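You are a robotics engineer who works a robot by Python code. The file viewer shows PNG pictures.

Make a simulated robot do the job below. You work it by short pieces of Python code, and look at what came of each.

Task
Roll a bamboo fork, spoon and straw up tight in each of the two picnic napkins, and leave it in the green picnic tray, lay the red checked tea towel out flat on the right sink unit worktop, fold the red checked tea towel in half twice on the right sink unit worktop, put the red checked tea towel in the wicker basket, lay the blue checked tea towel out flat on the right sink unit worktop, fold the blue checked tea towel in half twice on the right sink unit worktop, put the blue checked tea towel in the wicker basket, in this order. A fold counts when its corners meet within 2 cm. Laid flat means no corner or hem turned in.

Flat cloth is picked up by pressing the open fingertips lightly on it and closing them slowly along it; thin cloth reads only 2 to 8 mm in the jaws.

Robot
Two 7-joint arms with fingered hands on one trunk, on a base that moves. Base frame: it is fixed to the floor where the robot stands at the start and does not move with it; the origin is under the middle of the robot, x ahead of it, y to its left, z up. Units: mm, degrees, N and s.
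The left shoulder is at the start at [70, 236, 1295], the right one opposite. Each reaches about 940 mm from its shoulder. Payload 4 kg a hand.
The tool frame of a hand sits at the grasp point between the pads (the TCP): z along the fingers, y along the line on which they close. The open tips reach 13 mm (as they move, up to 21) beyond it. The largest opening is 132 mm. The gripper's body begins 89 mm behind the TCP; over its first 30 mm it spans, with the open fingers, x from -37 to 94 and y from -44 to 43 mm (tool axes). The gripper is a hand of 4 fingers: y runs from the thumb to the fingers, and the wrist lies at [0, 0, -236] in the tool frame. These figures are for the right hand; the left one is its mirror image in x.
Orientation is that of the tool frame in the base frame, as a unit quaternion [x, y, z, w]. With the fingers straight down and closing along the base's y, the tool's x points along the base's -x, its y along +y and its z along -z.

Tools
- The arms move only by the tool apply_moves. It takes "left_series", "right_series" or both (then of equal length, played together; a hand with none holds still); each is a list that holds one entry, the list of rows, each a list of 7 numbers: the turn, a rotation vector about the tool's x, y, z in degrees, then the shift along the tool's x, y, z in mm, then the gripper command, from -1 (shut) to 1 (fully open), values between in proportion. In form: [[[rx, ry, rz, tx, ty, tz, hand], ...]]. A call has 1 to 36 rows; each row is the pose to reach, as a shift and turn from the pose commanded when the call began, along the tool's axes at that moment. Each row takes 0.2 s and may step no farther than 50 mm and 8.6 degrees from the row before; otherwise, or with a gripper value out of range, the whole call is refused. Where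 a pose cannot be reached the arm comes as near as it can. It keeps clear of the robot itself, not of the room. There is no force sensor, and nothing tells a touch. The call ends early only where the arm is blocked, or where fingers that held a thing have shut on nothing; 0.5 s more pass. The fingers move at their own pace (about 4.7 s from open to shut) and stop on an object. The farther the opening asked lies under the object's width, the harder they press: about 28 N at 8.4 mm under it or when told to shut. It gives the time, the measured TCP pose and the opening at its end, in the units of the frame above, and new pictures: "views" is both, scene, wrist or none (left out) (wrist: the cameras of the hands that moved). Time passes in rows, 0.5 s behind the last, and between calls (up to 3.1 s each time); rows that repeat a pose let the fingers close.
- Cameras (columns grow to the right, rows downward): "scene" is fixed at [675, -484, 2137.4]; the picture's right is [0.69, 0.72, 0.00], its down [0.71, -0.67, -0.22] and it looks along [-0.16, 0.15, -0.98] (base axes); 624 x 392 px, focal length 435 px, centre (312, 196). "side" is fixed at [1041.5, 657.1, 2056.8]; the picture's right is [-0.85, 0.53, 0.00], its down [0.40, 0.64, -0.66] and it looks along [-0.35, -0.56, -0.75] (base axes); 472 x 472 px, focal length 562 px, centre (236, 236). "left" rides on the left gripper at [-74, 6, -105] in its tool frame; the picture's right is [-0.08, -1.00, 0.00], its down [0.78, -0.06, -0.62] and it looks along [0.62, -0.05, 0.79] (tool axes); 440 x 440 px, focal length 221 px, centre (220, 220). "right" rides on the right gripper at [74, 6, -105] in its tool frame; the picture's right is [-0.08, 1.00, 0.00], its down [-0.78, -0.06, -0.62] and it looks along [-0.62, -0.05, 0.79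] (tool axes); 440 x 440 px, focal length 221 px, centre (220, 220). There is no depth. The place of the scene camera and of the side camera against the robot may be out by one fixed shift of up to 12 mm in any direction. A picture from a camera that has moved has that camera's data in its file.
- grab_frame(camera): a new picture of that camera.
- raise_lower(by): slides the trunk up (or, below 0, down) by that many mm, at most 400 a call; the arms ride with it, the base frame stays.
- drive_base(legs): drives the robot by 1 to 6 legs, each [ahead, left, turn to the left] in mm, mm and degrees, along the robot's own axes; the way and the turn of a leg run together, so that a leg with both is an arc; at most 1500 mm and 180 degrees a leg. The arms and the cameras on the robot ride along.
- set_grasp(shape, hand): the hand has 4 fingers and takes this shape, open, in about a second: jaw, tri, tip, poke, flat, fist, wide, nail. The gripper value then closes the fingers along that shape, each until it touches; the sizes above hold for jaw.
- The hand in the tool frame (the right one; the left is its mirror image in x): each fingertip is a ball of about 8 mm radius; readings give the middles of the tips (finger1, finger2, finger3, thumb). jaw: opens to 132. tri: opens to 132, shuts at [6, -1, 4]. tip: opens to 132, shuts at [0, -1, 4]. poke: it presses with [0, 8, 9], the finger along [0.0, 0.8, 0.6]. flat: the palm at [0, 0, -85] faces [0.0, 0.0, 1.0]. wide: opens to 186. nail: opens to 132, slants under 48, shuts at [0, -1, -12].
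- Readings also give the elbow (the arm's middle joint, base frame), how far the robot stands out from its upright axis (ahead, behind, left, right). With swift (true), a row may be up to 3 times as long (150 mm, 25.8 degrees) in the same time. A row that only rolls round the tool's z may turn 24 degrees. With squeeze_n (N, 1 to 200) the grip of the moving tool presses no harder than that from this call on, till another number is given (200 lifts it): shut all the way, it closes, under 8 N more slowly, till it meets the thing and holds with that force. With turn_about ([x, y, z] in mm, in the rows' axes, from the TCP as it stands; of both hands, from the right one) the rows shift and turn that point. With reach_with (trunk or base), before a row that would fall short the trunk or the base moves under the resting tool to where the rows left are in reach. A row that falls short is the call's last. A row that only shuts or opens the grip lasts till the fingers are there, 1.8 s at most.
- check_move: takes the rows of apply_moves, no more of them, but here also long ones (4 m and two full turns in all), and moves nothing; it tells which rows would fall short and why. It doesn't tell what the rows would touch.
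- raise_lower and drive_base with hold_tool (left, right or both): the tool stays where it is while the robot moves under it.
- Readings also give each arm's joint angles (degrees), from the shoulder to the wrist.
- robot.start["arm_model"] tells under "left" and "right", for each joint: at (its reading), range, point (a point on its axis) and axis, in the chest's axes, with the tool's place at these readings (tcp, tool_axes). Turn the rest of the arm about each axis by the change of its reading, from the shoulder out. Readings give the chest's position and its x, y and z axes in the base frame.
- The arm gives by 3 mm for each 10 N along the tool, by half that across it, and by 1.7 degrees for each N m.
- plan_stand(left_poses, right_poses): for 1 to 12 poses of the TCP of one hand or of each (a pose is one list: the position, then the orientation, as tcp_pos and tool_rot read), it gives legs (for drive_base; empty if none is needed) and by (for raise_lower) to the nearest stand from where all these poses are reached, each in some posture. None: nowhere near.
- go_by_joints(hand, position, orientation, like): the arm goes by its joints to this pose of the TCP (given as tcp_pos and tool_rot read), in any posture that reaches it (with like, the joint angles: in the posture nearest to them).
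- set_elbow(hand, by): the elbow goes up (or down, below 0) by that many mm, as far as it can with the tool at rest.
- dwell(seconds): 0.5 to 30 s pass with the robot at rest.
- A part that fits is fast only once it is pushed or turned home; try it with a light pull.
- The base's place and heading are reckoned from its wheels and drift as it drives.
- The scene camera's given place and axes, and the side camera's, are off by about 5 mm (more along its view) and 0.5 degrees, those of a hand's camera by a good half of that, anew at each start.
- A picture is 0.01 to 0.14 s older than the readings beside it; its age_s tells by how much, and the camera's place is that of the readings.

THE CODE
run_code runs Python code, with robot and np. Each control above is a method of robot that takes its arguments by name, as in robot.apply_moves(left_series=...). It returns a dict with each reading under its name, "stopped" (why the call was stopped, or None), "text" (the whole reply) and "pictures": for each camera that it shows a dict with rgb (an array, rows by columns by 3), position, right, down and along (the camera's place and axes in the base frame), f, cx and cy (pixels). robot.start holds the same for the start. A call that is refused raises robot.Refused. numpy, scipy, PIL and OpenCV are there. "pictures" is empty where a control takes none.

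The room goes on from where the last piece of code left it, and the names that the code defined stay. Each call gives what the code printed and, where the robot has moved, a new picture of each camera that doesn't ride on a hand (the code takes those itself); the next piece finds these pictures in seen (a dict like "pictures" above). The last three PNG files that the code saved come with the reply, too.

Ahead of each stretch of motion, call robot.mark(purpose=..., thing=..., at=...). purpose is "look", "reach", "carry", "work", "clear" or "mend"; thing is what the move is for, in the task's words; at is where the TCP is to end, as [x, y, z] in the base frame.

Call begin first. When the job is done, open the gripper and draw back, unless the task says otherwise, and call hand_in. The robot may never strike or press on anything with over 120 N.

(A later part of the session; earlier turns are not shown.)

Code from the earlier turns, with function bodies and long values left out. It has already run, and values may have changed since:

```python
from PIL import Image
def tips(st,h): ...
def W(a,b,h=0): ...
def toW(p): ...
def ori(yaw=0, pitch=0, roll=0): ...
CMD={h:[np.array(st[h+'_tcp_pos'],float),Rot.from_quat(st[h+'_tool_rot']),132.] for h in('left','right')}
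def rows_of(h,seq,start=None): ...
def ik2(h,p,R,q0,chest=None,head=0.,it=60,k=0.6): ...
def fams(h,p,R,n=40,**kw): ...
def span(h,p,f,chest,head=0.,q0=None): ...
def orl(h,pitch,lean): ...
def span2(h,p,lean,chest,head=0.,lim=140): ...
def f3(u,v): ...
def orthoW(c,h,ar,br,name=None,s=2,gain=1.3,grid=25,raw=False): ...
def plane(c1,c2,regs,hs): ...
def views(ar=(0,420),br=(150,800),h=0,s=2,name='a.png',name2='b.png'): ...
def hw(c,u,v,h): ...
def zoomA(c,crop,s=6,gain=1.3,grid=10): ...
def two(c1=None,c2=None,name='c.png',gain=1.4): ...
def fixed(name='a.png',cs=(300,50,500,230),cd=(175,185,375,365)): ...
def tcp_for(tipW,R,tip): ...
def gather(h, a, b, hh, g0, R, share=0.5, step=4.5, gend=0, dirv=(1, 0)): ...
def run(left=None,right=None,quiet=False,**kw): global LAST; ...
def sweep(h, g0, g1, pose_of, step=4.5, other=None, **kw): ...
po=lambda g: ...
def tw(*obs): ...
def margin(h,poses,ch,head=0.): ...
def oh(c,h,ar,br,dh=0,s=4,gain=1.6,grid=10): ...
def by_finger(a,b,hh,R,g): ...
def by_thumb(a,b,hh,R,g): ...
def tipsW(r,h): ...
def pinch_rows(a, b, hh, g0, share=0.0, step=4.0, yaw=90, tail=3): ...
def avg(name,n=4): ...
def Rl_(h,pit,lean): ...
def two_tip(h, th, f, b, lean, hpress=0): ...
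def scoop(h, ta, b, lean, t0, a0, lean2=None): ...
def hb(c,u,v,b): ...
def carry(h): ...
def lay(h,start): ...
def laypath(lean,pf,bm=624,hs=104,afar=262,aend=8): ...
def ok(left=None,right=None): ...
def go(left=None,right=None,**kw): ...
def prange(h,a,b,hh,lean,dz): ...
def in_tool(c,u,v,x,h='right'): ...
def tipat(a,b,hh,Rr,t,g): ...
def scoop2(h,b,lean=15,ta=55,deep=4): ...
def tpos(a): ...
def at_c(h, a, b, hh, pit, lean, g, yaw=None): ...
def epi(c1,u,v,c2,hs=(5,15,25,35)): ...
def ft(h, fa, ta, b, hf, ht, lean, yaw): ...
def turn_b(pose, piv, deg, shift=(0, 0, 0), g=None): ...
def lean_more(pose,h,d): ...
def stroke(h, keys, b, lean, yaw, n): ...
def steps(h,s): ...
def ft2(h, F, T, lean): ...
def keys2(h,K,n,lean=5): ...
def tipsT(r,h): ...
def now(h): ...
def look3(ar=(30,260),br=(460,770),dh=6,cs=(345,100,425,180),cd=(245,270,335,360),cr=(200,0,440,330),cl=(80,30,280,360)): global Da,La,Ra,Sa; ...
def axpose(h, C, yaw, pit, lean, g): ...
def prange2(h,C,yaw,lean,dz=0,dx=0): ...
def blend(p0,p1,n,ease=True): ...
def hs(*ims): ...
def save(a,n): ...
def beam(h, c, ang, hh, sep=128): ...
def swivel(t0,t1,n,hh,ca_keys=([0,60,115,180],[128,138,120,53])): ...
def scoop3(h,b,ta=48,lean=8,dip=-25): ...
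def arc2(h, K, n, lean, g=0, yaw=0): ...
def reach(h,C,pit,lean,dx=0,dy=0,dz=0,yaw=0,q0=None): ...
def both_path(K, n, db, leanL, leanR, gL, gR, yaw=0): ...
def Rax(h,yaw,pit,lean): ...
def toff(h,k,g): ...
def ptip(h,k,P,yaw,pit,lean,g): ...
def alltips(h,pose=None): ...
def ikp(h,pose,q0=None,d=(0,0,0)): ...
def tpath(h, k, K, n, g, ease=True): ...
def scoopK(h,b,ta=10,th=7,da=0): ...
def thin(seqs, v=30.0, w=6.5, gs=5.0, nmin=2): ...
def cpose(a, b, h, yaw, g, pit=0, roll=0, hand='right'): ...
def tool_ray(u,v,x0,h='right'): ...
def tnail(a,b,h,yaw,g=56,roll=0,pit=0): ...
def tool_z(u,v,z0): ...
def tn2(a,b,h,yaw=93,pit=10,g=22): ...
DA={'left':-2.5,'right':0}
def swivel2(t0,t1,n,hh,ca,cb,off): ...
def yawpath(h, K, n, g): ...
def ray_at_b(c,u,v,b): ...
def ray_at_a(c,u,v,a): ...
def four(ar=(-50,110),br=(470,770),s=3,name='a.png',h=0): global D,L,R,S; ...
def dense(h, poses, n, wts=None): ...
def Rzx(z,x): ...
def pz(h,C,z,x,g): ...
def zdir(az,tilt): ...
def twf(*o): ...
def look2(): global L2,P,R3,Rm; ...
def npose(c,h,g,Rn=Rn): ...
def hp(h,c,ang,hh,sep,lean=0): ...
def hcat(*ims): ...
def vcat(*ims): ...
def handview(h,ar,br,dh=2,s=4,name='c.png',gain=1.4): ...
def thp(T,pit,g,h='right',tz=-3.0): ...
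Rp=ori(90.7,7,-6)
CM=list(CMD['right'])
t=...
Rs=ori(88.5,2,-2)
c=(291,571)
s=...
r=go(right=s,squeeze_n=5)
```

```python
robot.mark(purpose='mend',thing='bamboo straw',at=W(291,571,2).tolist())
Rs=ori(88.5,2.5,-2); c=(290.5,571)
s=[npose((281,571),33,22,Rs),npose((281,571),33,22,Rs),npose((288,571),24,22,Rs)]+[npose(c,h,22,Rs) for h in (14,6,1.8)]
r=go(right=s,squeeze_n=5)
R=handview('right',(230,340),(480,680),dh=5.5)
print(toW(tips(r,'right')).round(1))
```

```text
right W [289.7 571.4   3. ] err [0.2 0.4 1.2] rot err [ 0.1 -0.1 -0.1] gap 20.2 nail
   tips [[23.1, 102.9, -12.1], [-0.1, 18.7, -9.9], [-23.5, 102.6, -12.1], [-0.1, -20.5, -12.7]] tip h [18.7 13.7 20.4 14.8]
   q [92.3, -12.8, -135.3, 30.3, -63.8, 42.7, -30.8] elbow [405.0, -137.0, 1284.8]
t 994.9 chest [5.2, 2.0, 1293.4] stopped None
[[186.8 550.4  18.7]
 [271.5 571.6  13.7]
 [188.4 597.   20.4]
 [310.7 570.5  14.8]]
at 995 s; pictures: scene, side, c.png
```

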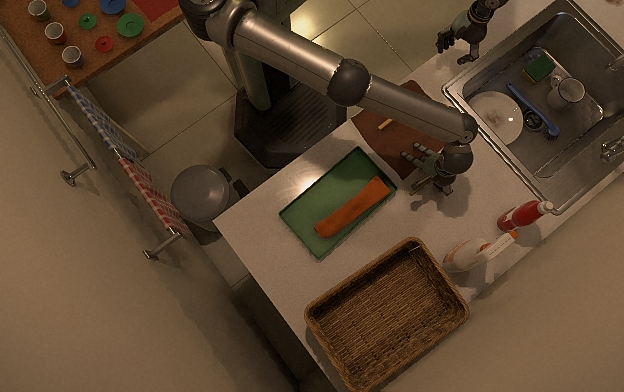

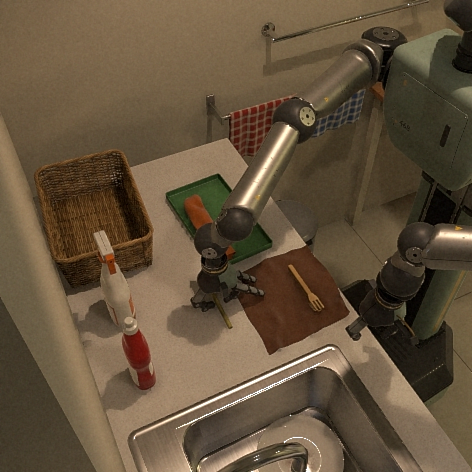

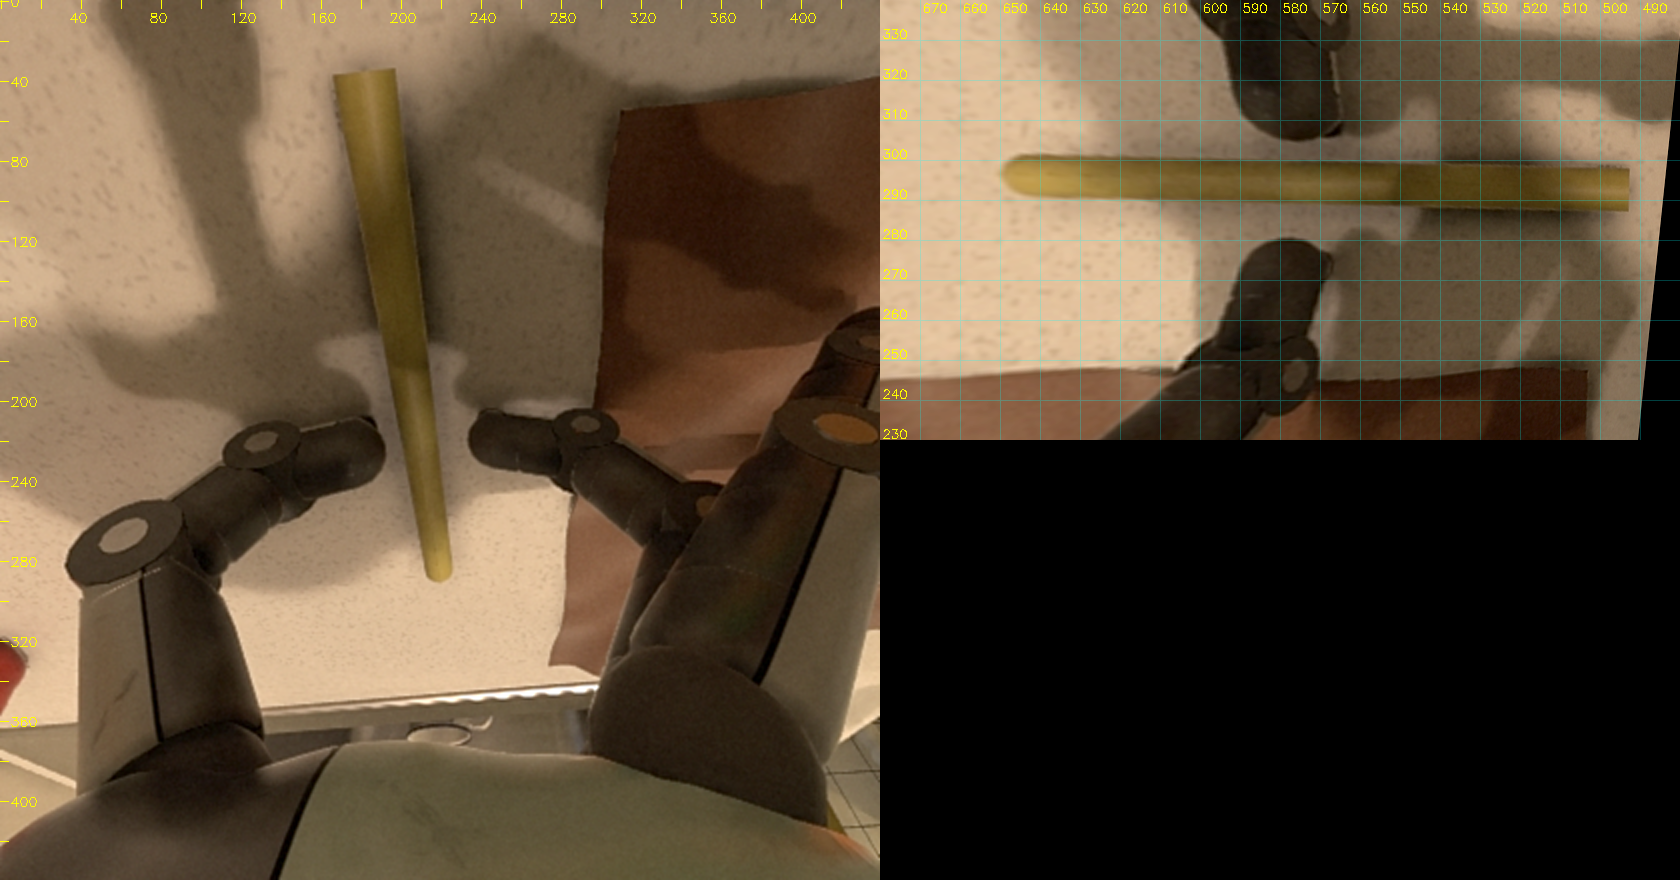

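```python
r=go(right=[npose(c,1.8,0,Rs)]*2,squeeze_n=5)
R1=avg('right',2)
if r['right_finger_gap']>5:
    r=go(right=[npose((c[0]-d,c[1]),h,0,Rs) for h,d in ((6,0),(12,1),(19,3),(26,6))])
R=avg('right',2); two(R1,R)
```

```text
right W [289.5 571.4   2.9] err [0.  0.4 1.1] rot err [ 0.1 -0.1 -0.1] gap 2.6 nail
   tips [[22.9, 94.3, -4.8], [-0.7, 8.4, -9.5], [-23.3, 94.2, -5.7], [0.2, -12.8, -13.0]] tip h [11.  12.8 13.5 15.3]
   q [92.2, -12.8, -135.4, 30.3, -63.8, 42.8, -30.8] elbow [404.2, -137.1, 1284.1]
t 996.6 chest [5.1, 1.9, 1293.4] stopped None
at 997 s; pictures: scene, side, c.png
```

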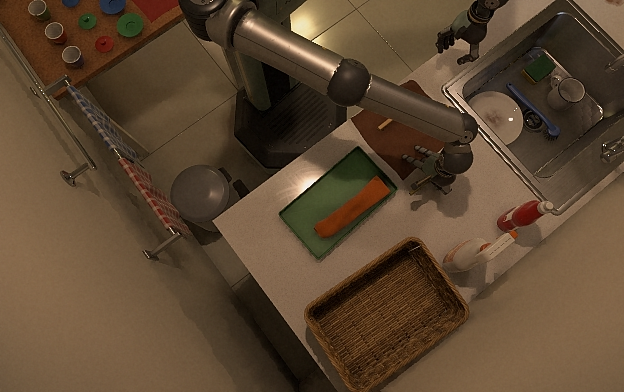

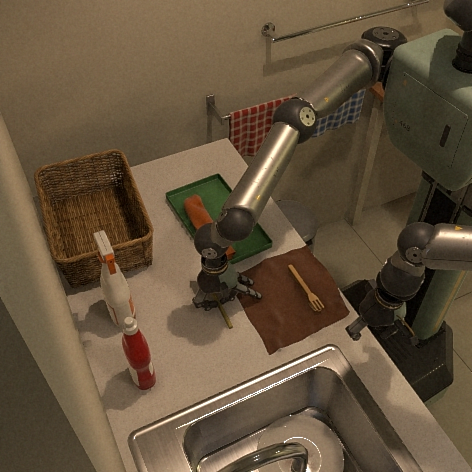

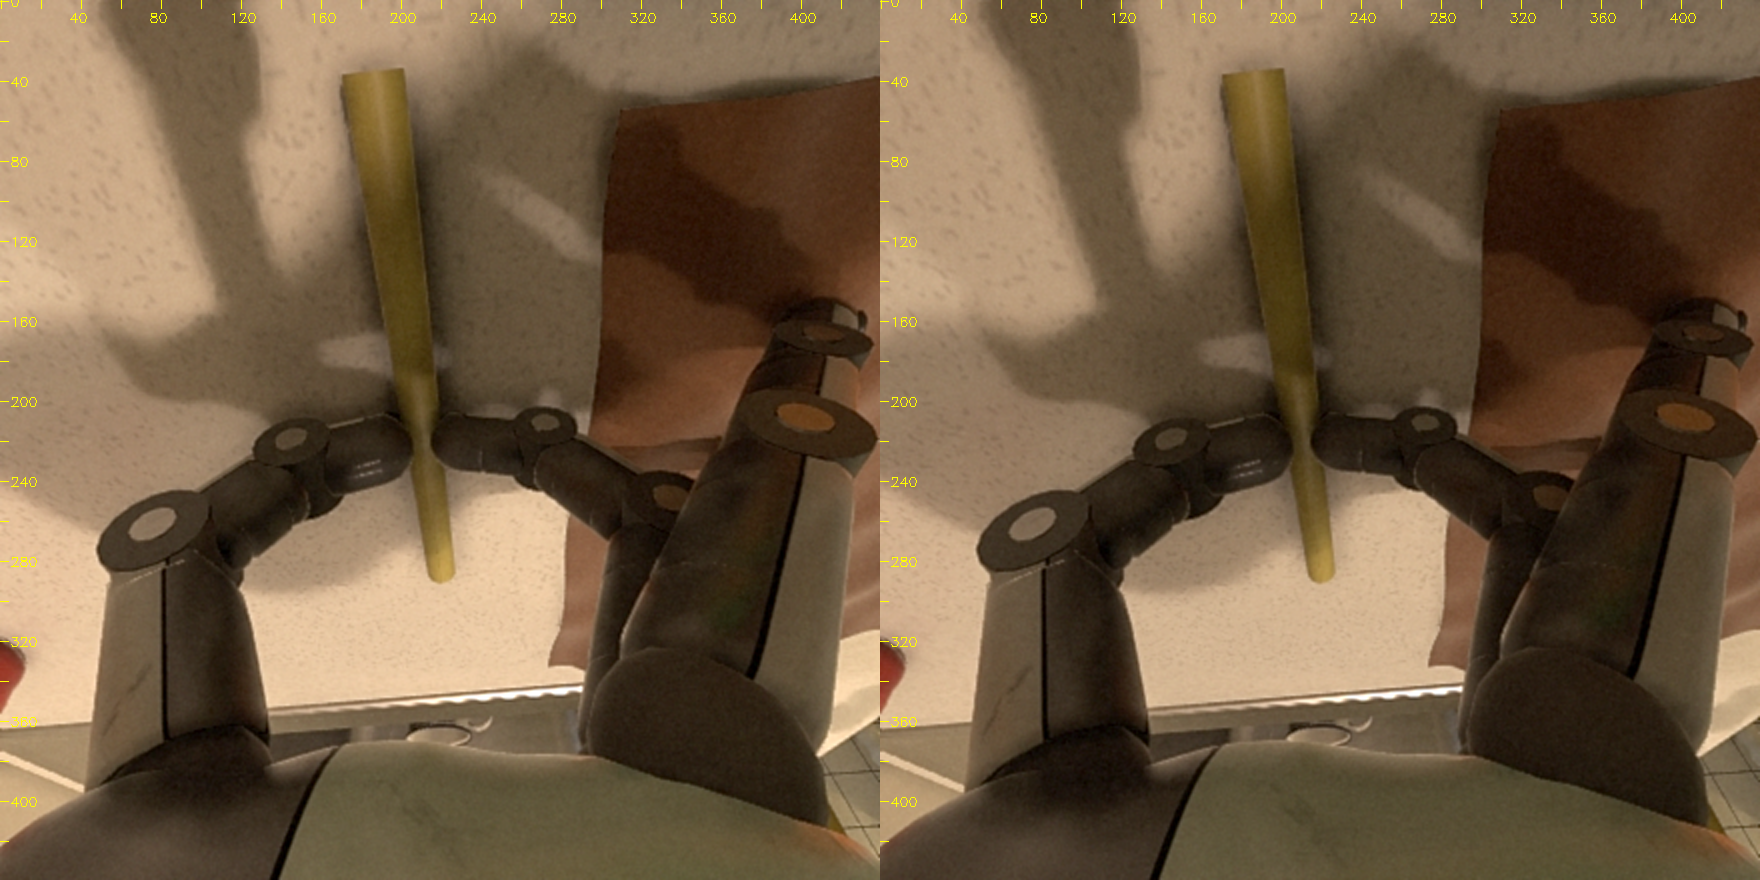

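```python
robot.mark(purpose='carry',thing='bamboo straw',at=W(64,622,8).tolist())
r=go(right=[npose((c[0]-d,c[1]),h,0,Rs) for h,d in ((5,0),(10,1),(16,3),(23,7),(30,14))])
R=handview('right',(190,340),(480,680),dh=32)
print(toW(tips(r,'right')).round(1))
```

```text
right W [275.2 571.   31.2] err [-0.3  0.   1.2] rot err [ 0.1 -0.2 -0.1] gap 2.4 nail
   tips [[23.1, 89.5, -1.6], [-0.7, 8.4, -9.5], [-22.1, 90.5, -1.6], [0.2, -12.8, -13.0]] tip h [35.7 41.1 37.4 43.6]
   q [97.0, -7.2, -126.1, 41.8, -67.8, 34.7, -29.5] elbow [410.9, -167.1, 1316.9]
t 998.4 chest [5.2, 1.9, 1293.4] stopped None
[[185.2 550.1  35.7]
 [267.2 571.6  41.1]
 [185.4 595.3  37.4]
 [288.5 570.   43.6]]
at 998 s; pictures: scene, side, c.png
```

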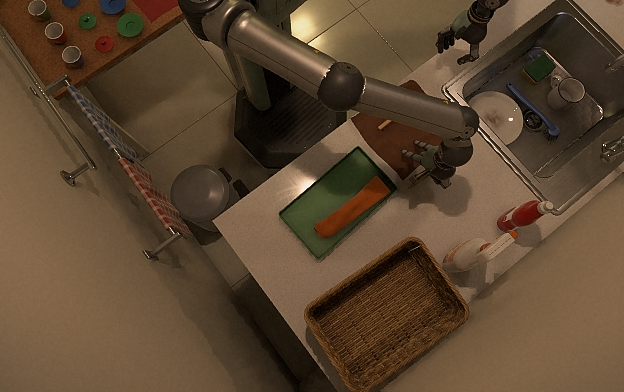

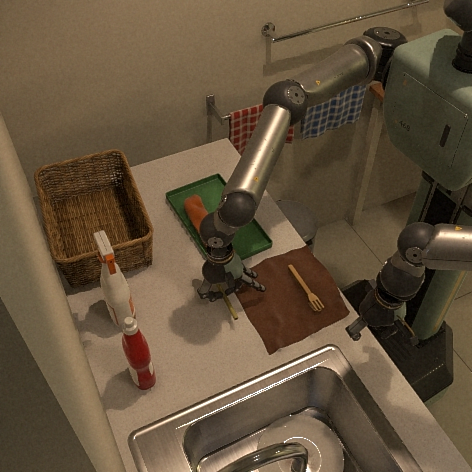

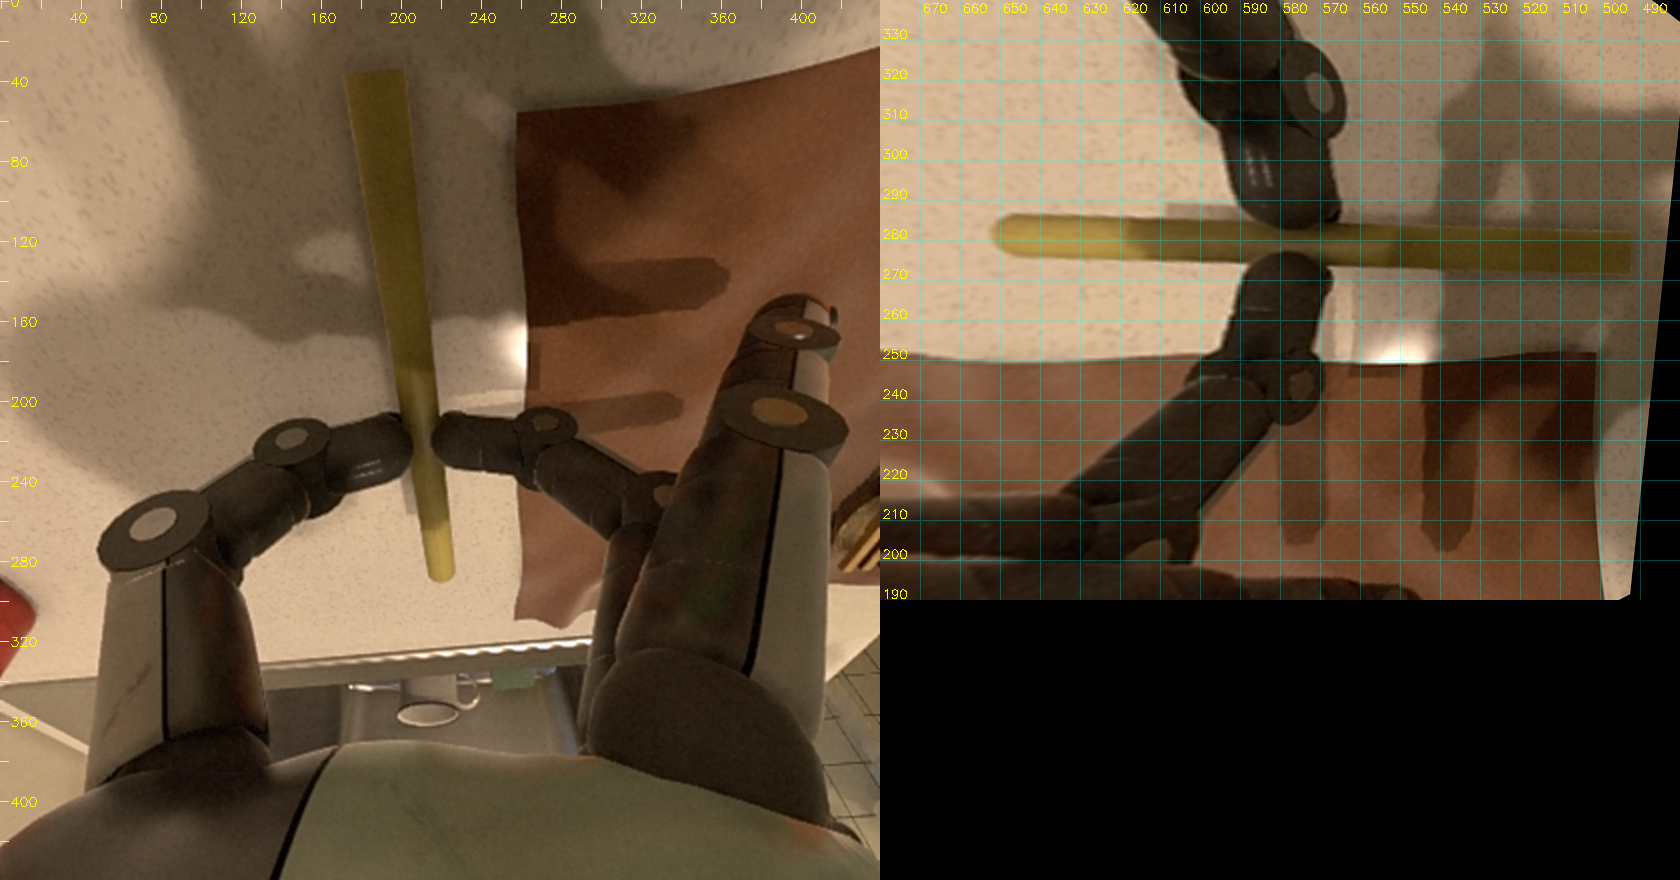

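```python
Rp=ori(92,-3,-2)
s=dense('right',[npose((200,592),46,0,ori(89.5,2,-2)),npose((95,618),44,0,ori(91.5,0,-2)),npose((64,623),26,0,Rp)],200)
t=thin({'right':s},v=24); t['right']+=[npose((64,623),17,0,Rp),npose((64,623),11,0,Rp)]
r=go(**t)
R=handview('right',(-20,130),(530,730),dh=10)
print(toW(tips(r,'right')).round(1))
```

```text
right W [ 61.6 622.3  11.3] err [-1.4 -0.7  0.4] rot err [ 0.  -0.2  0.1] gap 2.6 nail
   tips [[23.1, 89.5, -1.6], [-0.7, 8.4, -9.5], [-22.1, 90.5, -1.6], [0.2, -12.8, -13.0]] tip h [ 7.2 20.4  8.8 25. ]
   q [98.6, 2.8, -110.5, 99.2, -67.3, 1.7, 9.6] elbow [416.1, -223.0, 1335.2]
t 1001.3 chest [4.2, 1.8, 1293.1] stopped None
[[-27.  596.2   7.2]
 [ 52.7 622.4  20.4]
 [-29.6 641.3   8.8]
 [ 73.7 622.   25. ]]
at 1002 s; pictures: scene, side, c.png
```

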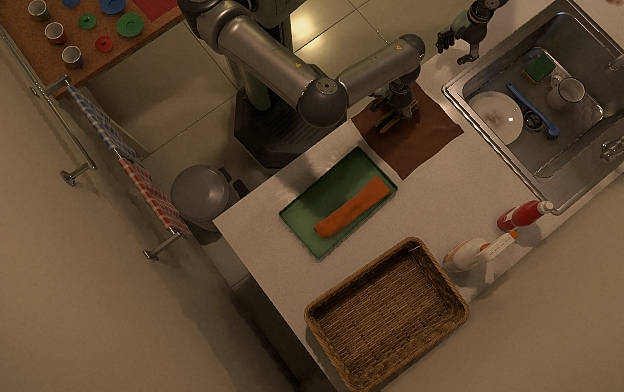

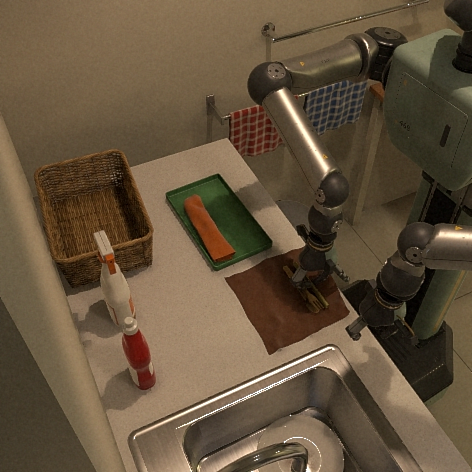

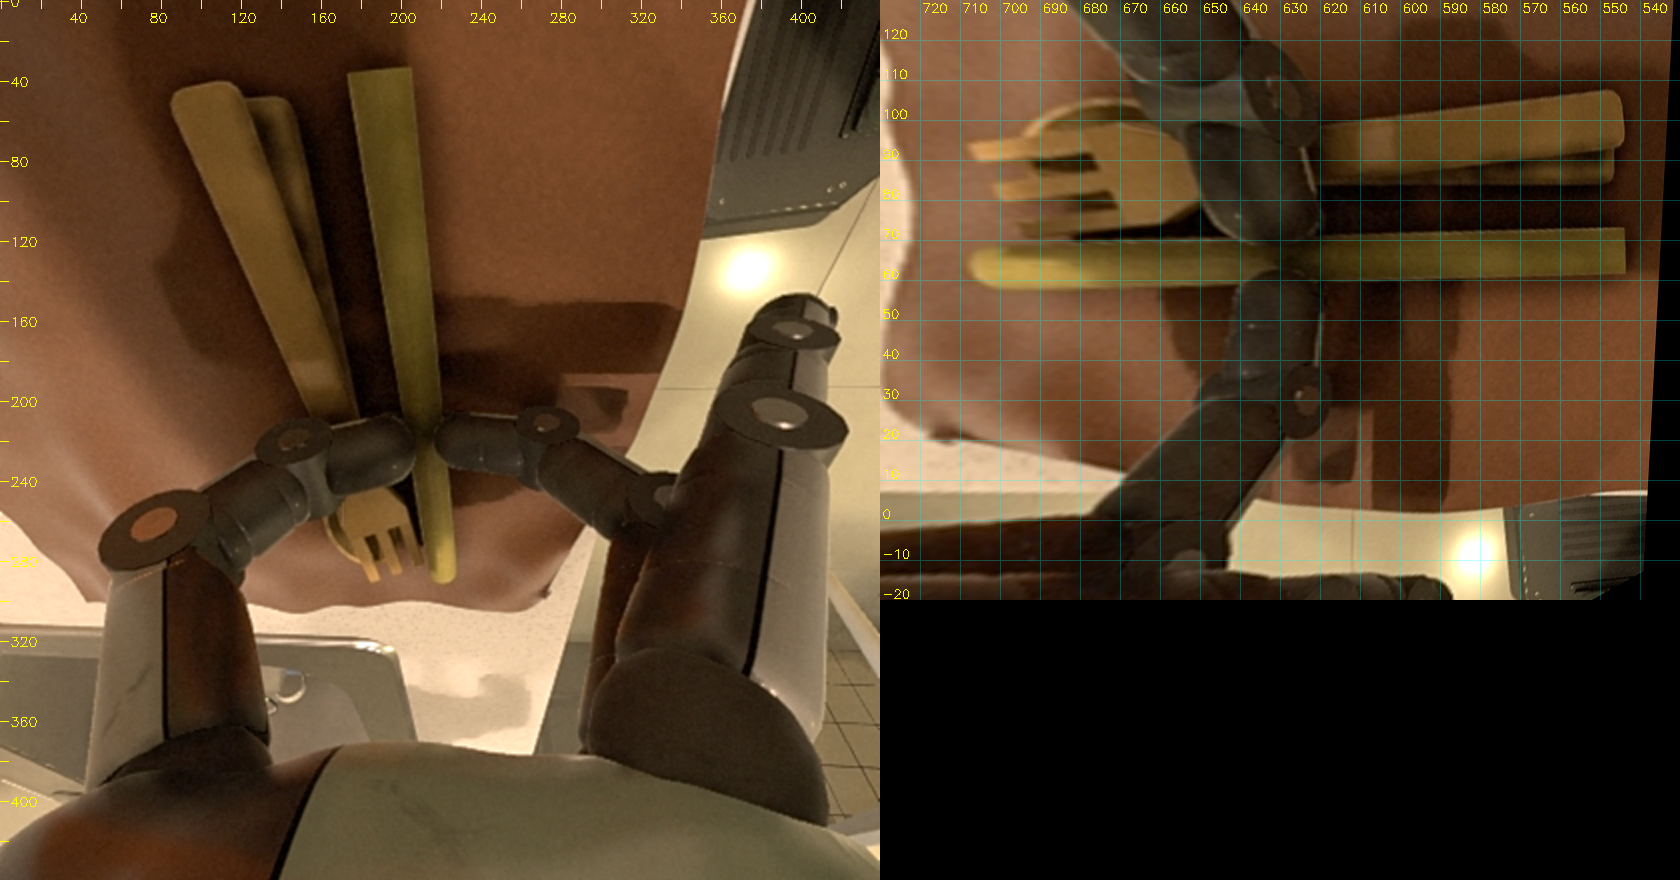

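```python
robot.mark(purpose='clear',thing='bamboo straw',at=W(20,560,60).tolist())
s=[npose((62,623),11,6,Rp),npose((60,623),11,12,Rp),npose((59,623),12,12,Rp),npose((58,623),20,12,Rp),npose((52,618),36,14,Rp),npose((36,595),56,20,ori(91,-2,-2)),npose((18,565),64,26,ori(90,0,-3)),npose((10,555),64,32,ori(90,0,-3))]
r=go(right=s)
four(ar=(-50,150),br=(480,780),s=2.6)
```

```text
right W [  8.4 554.6  64.1] err [-0.6 -0.4  0.1] rot err [-0.2 -0.2  0.1] gap 31.7 nail
   tips [[23.2, 101.7, -11.9], [0.3, 23.4, -10.8], [-22.8, 101.1, -10.5], [0.1, -25.6, -13.3]] tip h [75.  74.9 76.2 77.3]
   q [103.5, 15.6, -105.5, 119.4, -70.4, 4.6, 18.9] elbow [405.0, -300.1, 1366.0]
t 1004.4 chest [4.3, 1.5, 1293.6] stopped None
at 1004 s; pictures: scene, side, a.png
```

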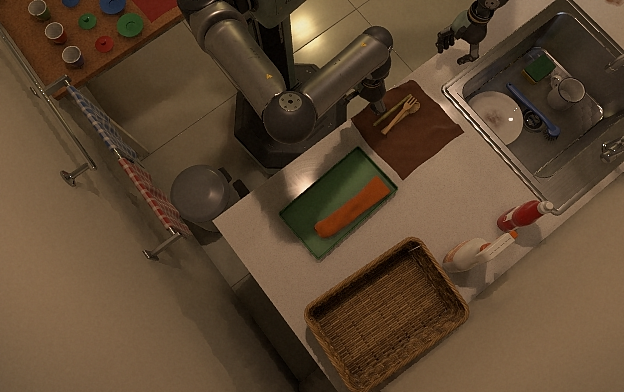

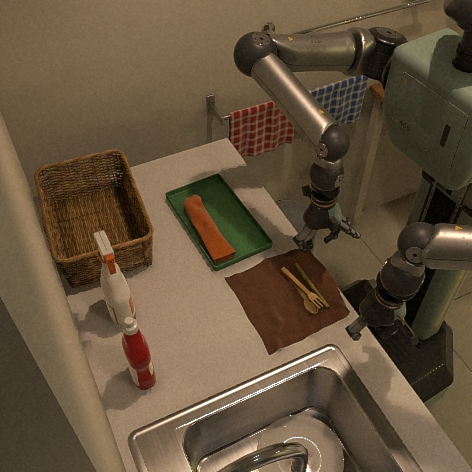

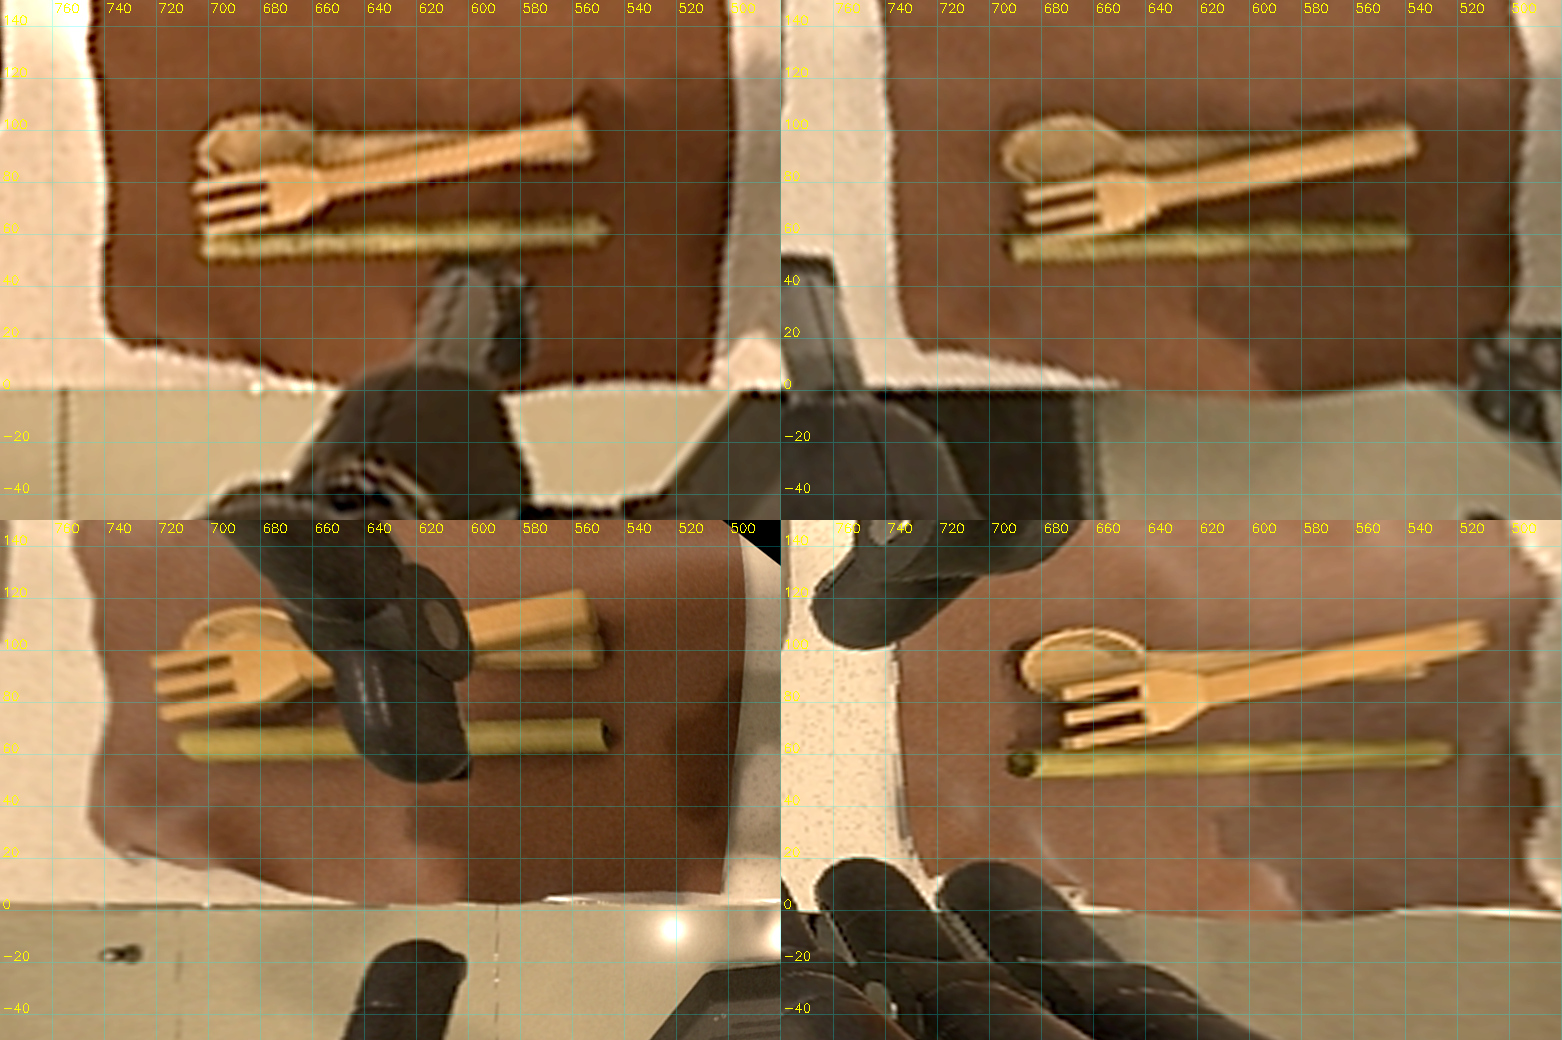

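```python
L=avg('left',4); R=avg('right',4)
Image.fromarray(hcat(zoomA(L,(190,190,290,300),8,1.6,10),zoomA(R,(60,130,220,290),5,1.5,20))).save('a.png')
```

```text
at 1004 s; pictures: a.png
```

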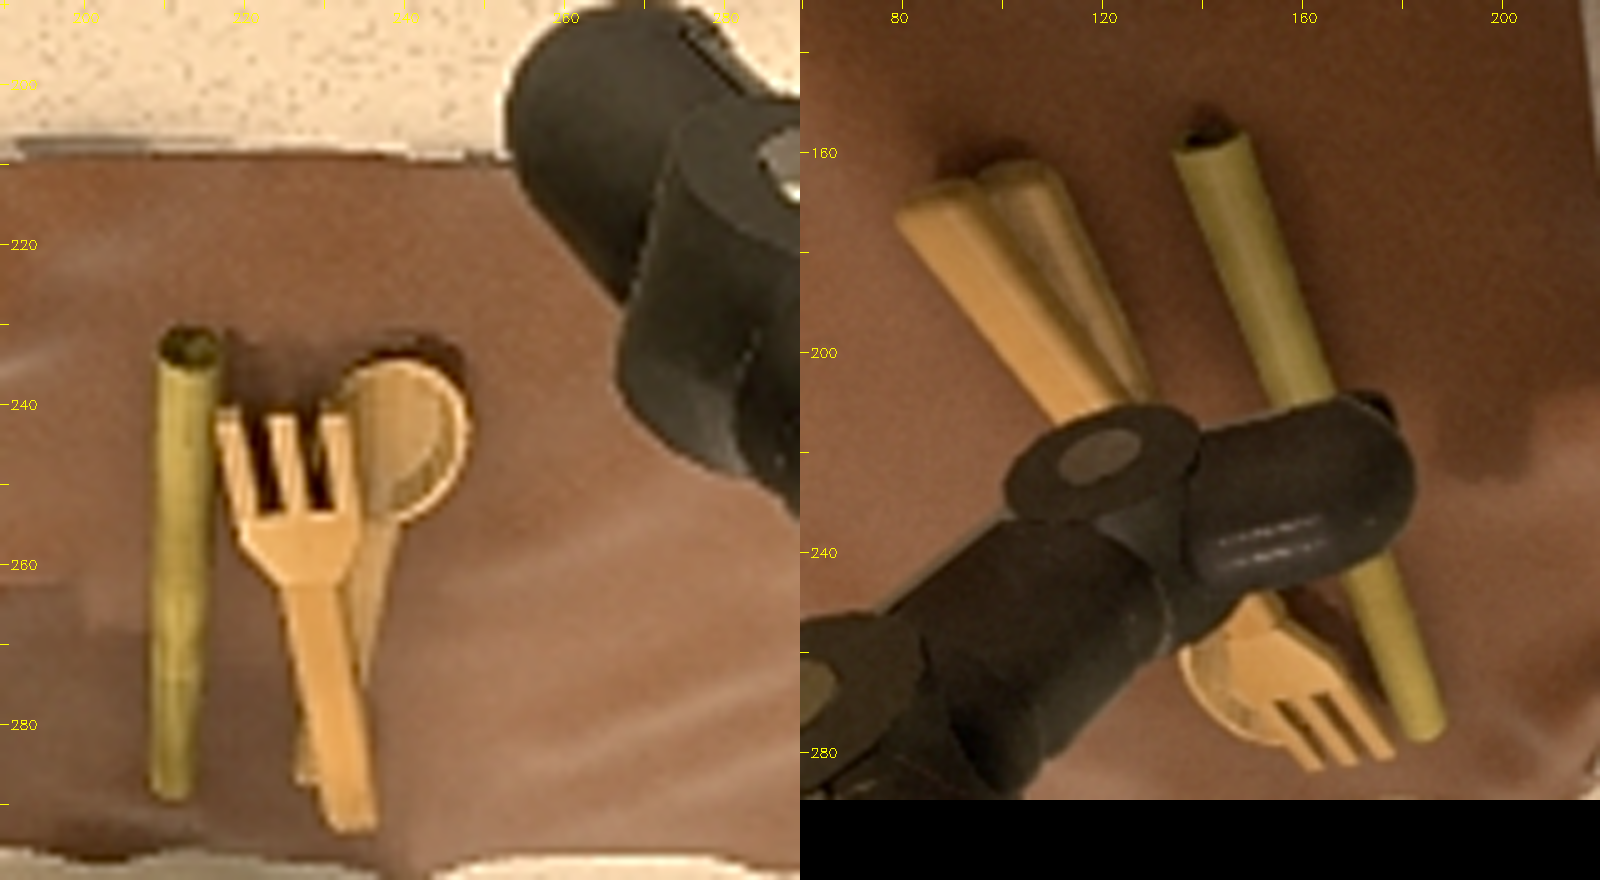

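```python
r=robot.set_grasp(shape='jaw',hand='right'); CMD['right'][2]=132.
robot.mark(purpose='work',thing='bamboo fork, spoon and straw',at=W(82,566,12).tolist())
dl=DA['left']
sl=dense('left',[ft2('left',(35+dl,700,58),(122+dl,700,58),4),ft2('left',(36+dl,672,30),(122+dl,672,30),3),ft2('left',(37+dl,672,12.2),(122+dl,672,12.2),3)],200)
sr=dense('right',[ft2('right',(25,562,52),(125,562,52),3),ft2('right',(39,566,28),(124,566,28),3),ft2('right',(40,566,11.5),(124,566,11.5),3)],200)
t=thin({'left':sl,'right':sr},v=24,gs=5.2)
r=go(**t,squeeze_n=8)
R,L=two()
print(tipsT(r,'left'),tipsT(r,'right'))
```

```text
left W [ 76.2 672.4  14.6] err [ 0.2  0.2 -0.1] rot err [ 0.1  0.2 -0.2] gap 66.9 jaw
   tips [[-22.3, 41.1, 4.9], [0.5, 40.6, 4.9], [22.8, 41.1, 5.5], [0.3, -42.6, 3.3]] tip h [ 8.9 10.1 10.8 10.9]
   q [104.0, 25.7, -118.8, 109.5, -61.7, 5.8, -13.8] elbow [389.0, 361.0, 1358.1]
right W [ 81.9 566.   19.7] err [0.9 0.2 0.2] rot err [ 0.2 -0.1  0.1] gap 64.9 jaw
   tips [[23.1, 40.2, 4.6], [0.1, 40.2, 5.2], [-22.8, 39.2, 5.3], [-0.1, -42.5, 3.0]] tip h [14.2 14.8 16.  16.4]
   q [98.8, 13.1, -110.0, 102.2, -67.5, 4.6, 4.4] elbow [412.9, -286.0, 1336.0]
t 1009.2 chest [5.3, 0.5, 1293.5] stopped None
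[[ 35.  694.3  10.9]
 [ 35.6 671.5  12.1]
 [ 35.2 649.2  12.8]
 [118.8 672.1  12.9]] [[ 41.6 543.2  10.7]
 [ 41.7 566.2  11.3]
 [ 42.7 589.1  12.5]
 [124.4 566.2  12.9]]
at 1009 s; pictures: scene, side, c.png
```

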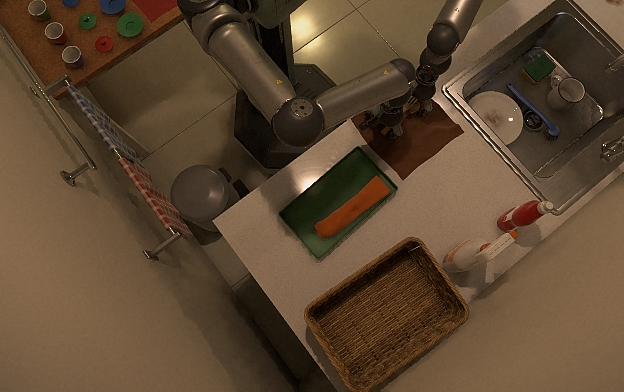

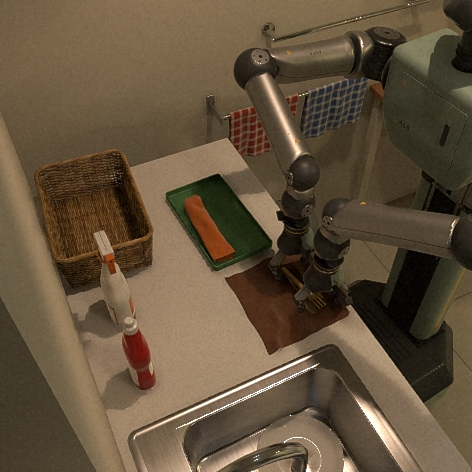

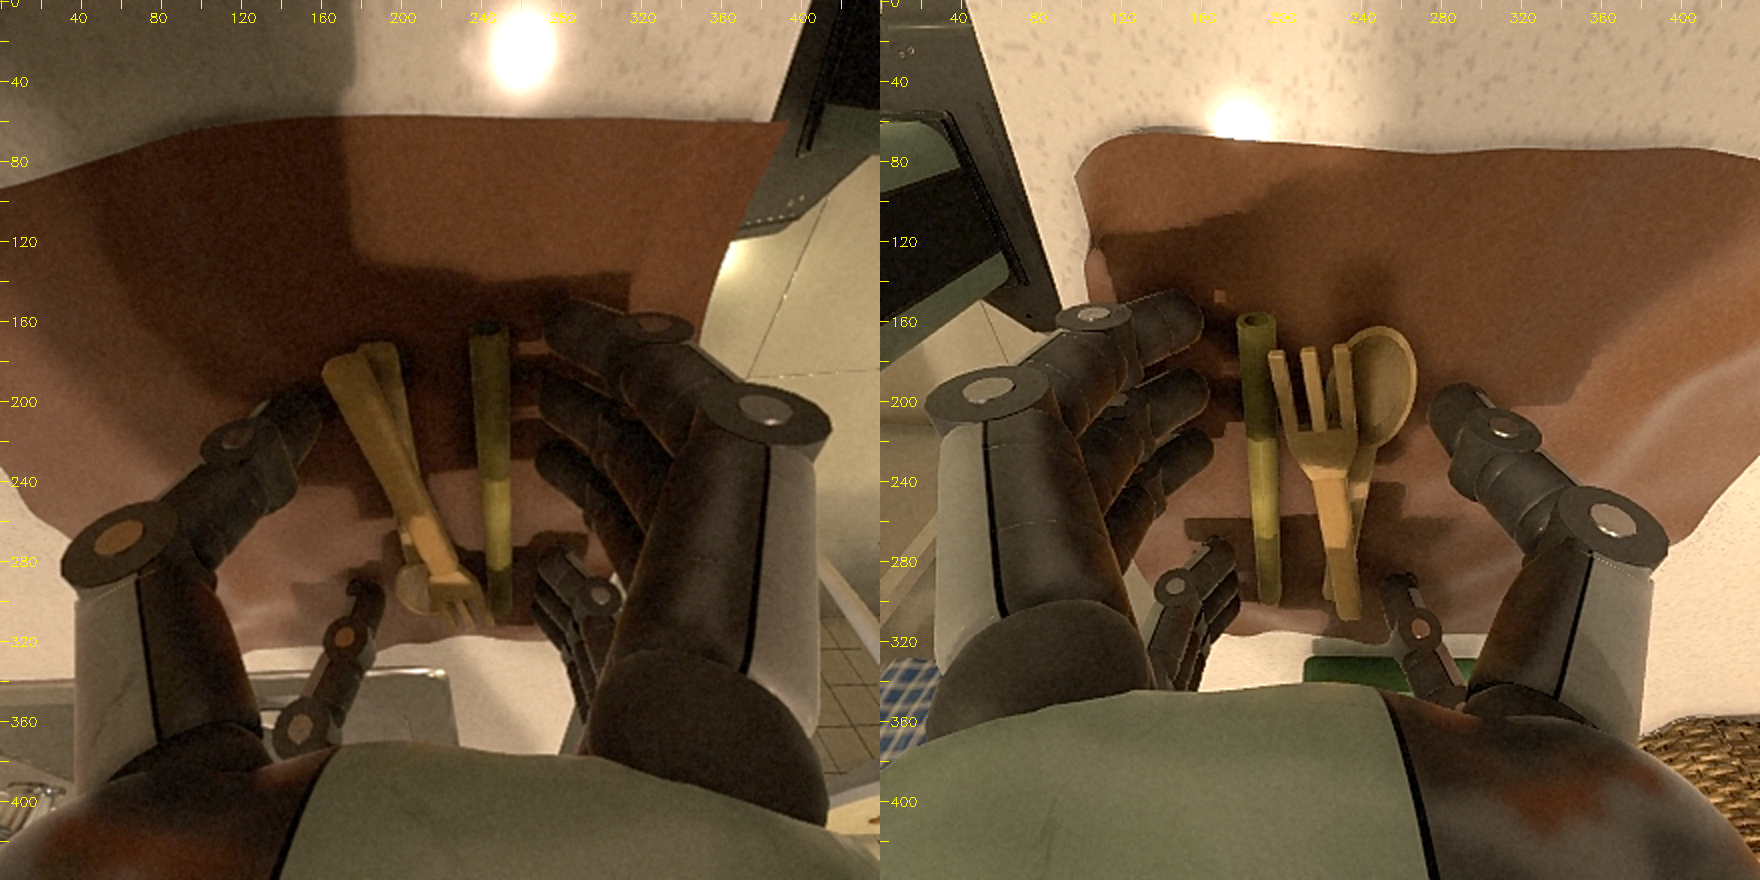

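```python
sl=keys2('left',[now('left'),(45+dl,672,12.2,114+dl,672,12),(57+dl,672,12.2,109+dl,672,12)],9,3)
sr=keys2('right',[now('right'),(48,566,11.5,110,566,11.2),(59,566,11.5,101,566,11.2)],9,3)
r=go(left=sl,right=sr,squeeze_n=8)
R,L=two()
print(tipsT(r,'left'),tipsT(r,'right'))
```

```text
left W [ 79.6 673.1  14.6] err [-0.   0.8 -0. ] rot err [ 0.3 -0.1 -0. ] gap 38.1 jaw
   tips [[-23.1, 26.3, 4.6], [0.5, 27.2, 5.0], [23.3, 27.1, 4.7], [-0.4, -27.6, 3.0]] tip h [ 9.3 10.1 11.6 11.1]
   q [105.0, 24.8, -119.9, 108.5, -61.0, 7.2, -13.9] elbow [390.1, 357.0, 1361.9]
right W [ 79.5 565.6  19.9] err [ 0.4 -0.2  0.5] rot err [ 0.1 -0.2 -0. ] gap 26.0 jaw
   tips [[23.1, 21.8, 6.3], [-0.4, 22.3, 5.2], [-22.3, 21.4, 5.9], [-0.4, -22.2, 3.0]] tip h [13.  15.4 15.9 16.3]
   q [99.6, 13.1, -110.8, 102.0, -66.5, 6.6, 4.3] elbow [412.0, -285.9, 1338.8]
t 1011.5 chest [5.2, 0.4, 1292.1] stopped None
[[ 53.1 695.9  11.3]
 [ 52.3 672.3  12.1]
 [ 52.4 649.5  13.6]
 [107.1 673.3  13.1]] [[ 57.5 542.9   9.5]
 [ 57.1 566.3  11.9]
 [ 58.  588.2  12.4]
 [101.6 566.2  12.8]]
at 1012 s; pictures: scene, side, c.png
```

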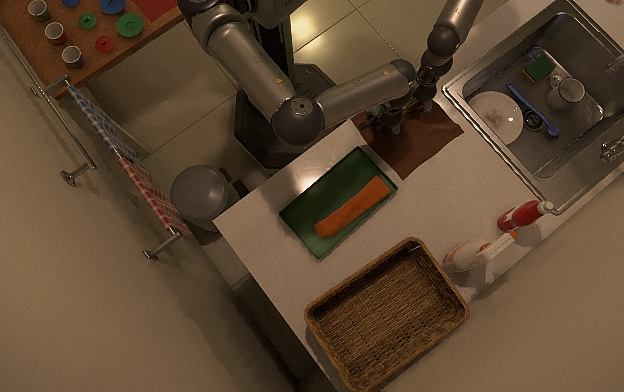

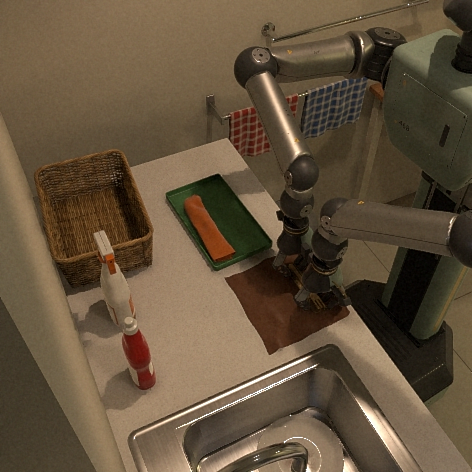

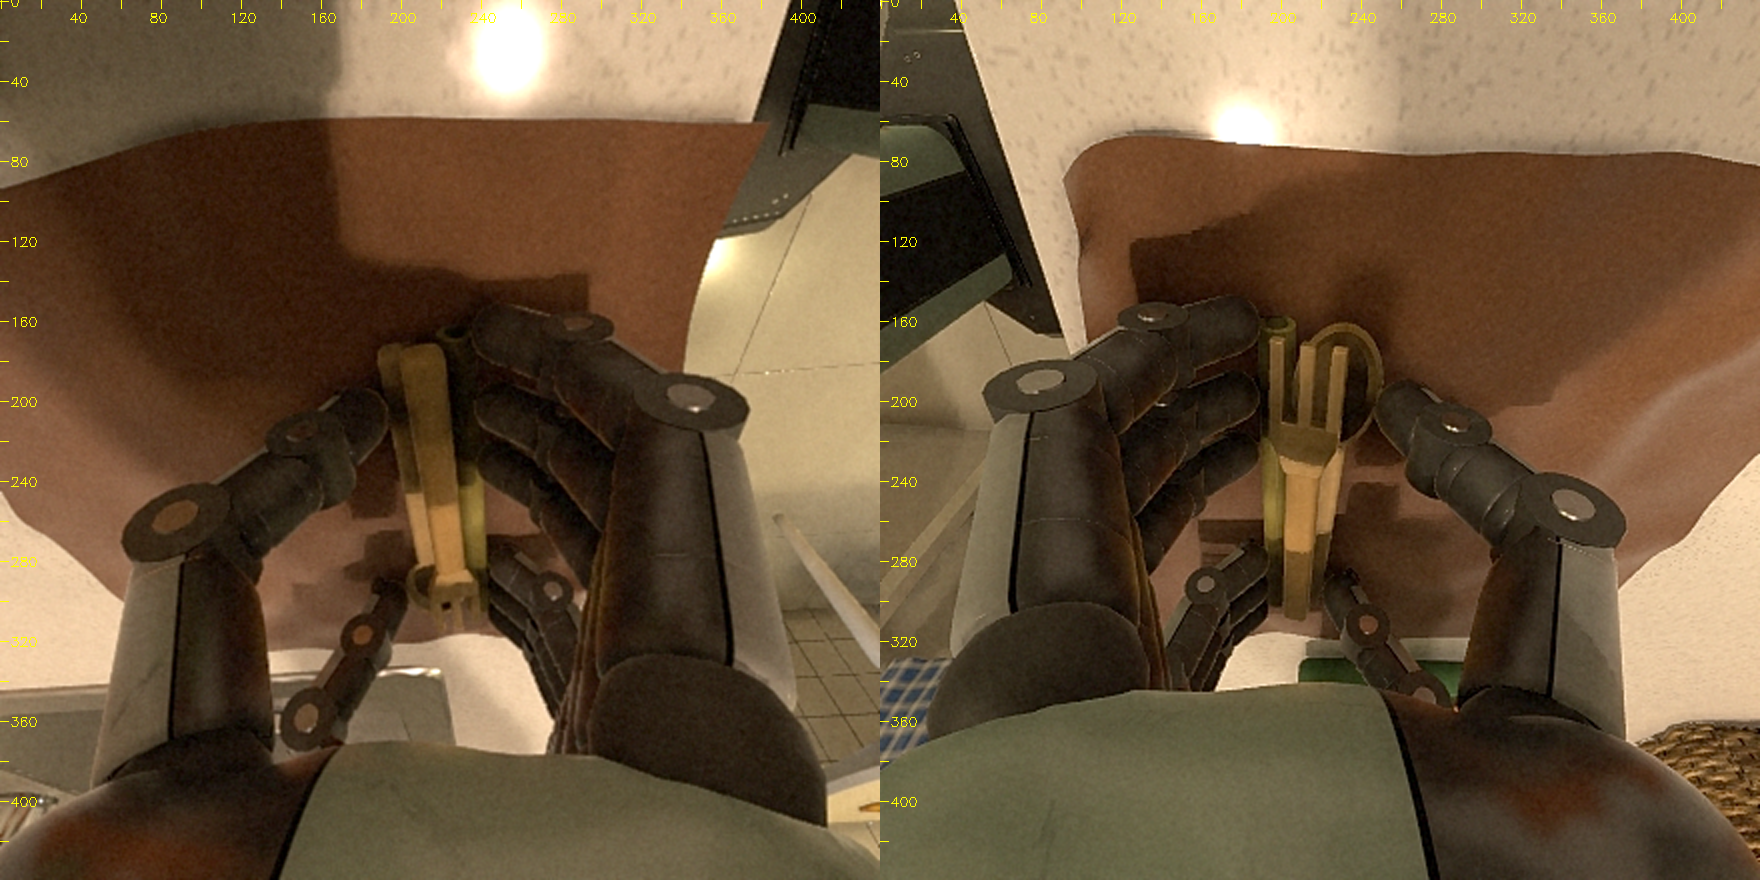

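```python
robot.mark(purpose='reach',thing='brown picnic napkin',at=W(-1,556,7).tolist())
bl,br_=682,556
sl=dense('left',[ft2('left',(50+dl,672,13,),(114+dl,672,13),3),ft2('left',(44+dl,673,34),(108+dl,673,36),3),ft2('left',(-4+dl,678,32),(52+dl,678,42),3),ft2('left',(-22+dl,bl,2),(37+dl,bl,20),3),ft2('left',(-19+dl,bl,-8),(35+dl,bl,10),3),ft2('left',(-13+dl,bl,-9.5),(35+dl,bl,6.6),3)],300,wts=[2,3,5,4,2,1.5])
sr=dense('right',[ft2('right',(53,566,12.5),(107,566,12.5),3),ft2('right',(48,565,34),(103,565,36),3),ft2('right',(-4,560,32),(50,560,42),4),ft2('right',(-22,br_,2),(34,br_,20),4),ft2('right',(-19,br_,-8),(31,br_,10),4),ft2('right',(-13,br_,-9.5),(31,br_,6.2),4)],300,wts=[2,3,5,4,2,1.5])
t=thin({'left':sl,'right':sr},v=14,gs=4)
print(len(t['left']))
r=go(**t,squeeze_n=8)
R,L=two()
print(tipsT(r,'left'),tipsT(r,'right'))
```

```text
15
left W [  7.4 683.2   2.4] err [1.2 0.9 1.9] rot err [ 0.3  0.  -0.2] gap 35.2 jaw
   tips [[-23.3, 24.1, 3.4], [0.1, 24.1, 4.9], [23.5, 23.6, 4.6], [0.5, -24.7, 2.9]] tip h [-9.4 -9.6 -8.   7.2]
   q [103.3, 29.5, -123.8, 135.1, -60.3, -28.2, 2.8] elbow [381.0, 384.0, 1349.0]
right W [  6.9 556.    6.4] err [0.3 0.3 0.6] rot err [ 0.2 -0.1  0.1] gap 30.6 jaw
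   tips [[23.3, 23.2, 4.9], [-0.2, 23.5, 4.6], [-22.7, 23.5, 5.0], [-0.5, -22.9, 3.2]] tip h [-7.2 -5.5 -4.3 10.8]
   q [102.3, 3.9, -117.3, 126.4, -68.9, -22.8, 35.2] elbow [413.0, -230.7, 1355.2]
t 1015.3 chest [3.9, 0.8, 1294.0] stopped None
[[-14.2 706.2  -7.4]
 [-14.1 682.7  -7.6]
 [-14.  659.4  -6. ]
 [ 31.8 682.6   9.2]] [[-13.  533.1 -10.7]
 [-13.9 556.6  -9. ]
 [-14.2 579.   -7.8]
 [ 29.6 556.7   7.3]]
at 1016 s; pictures: scene, side, c.png
```

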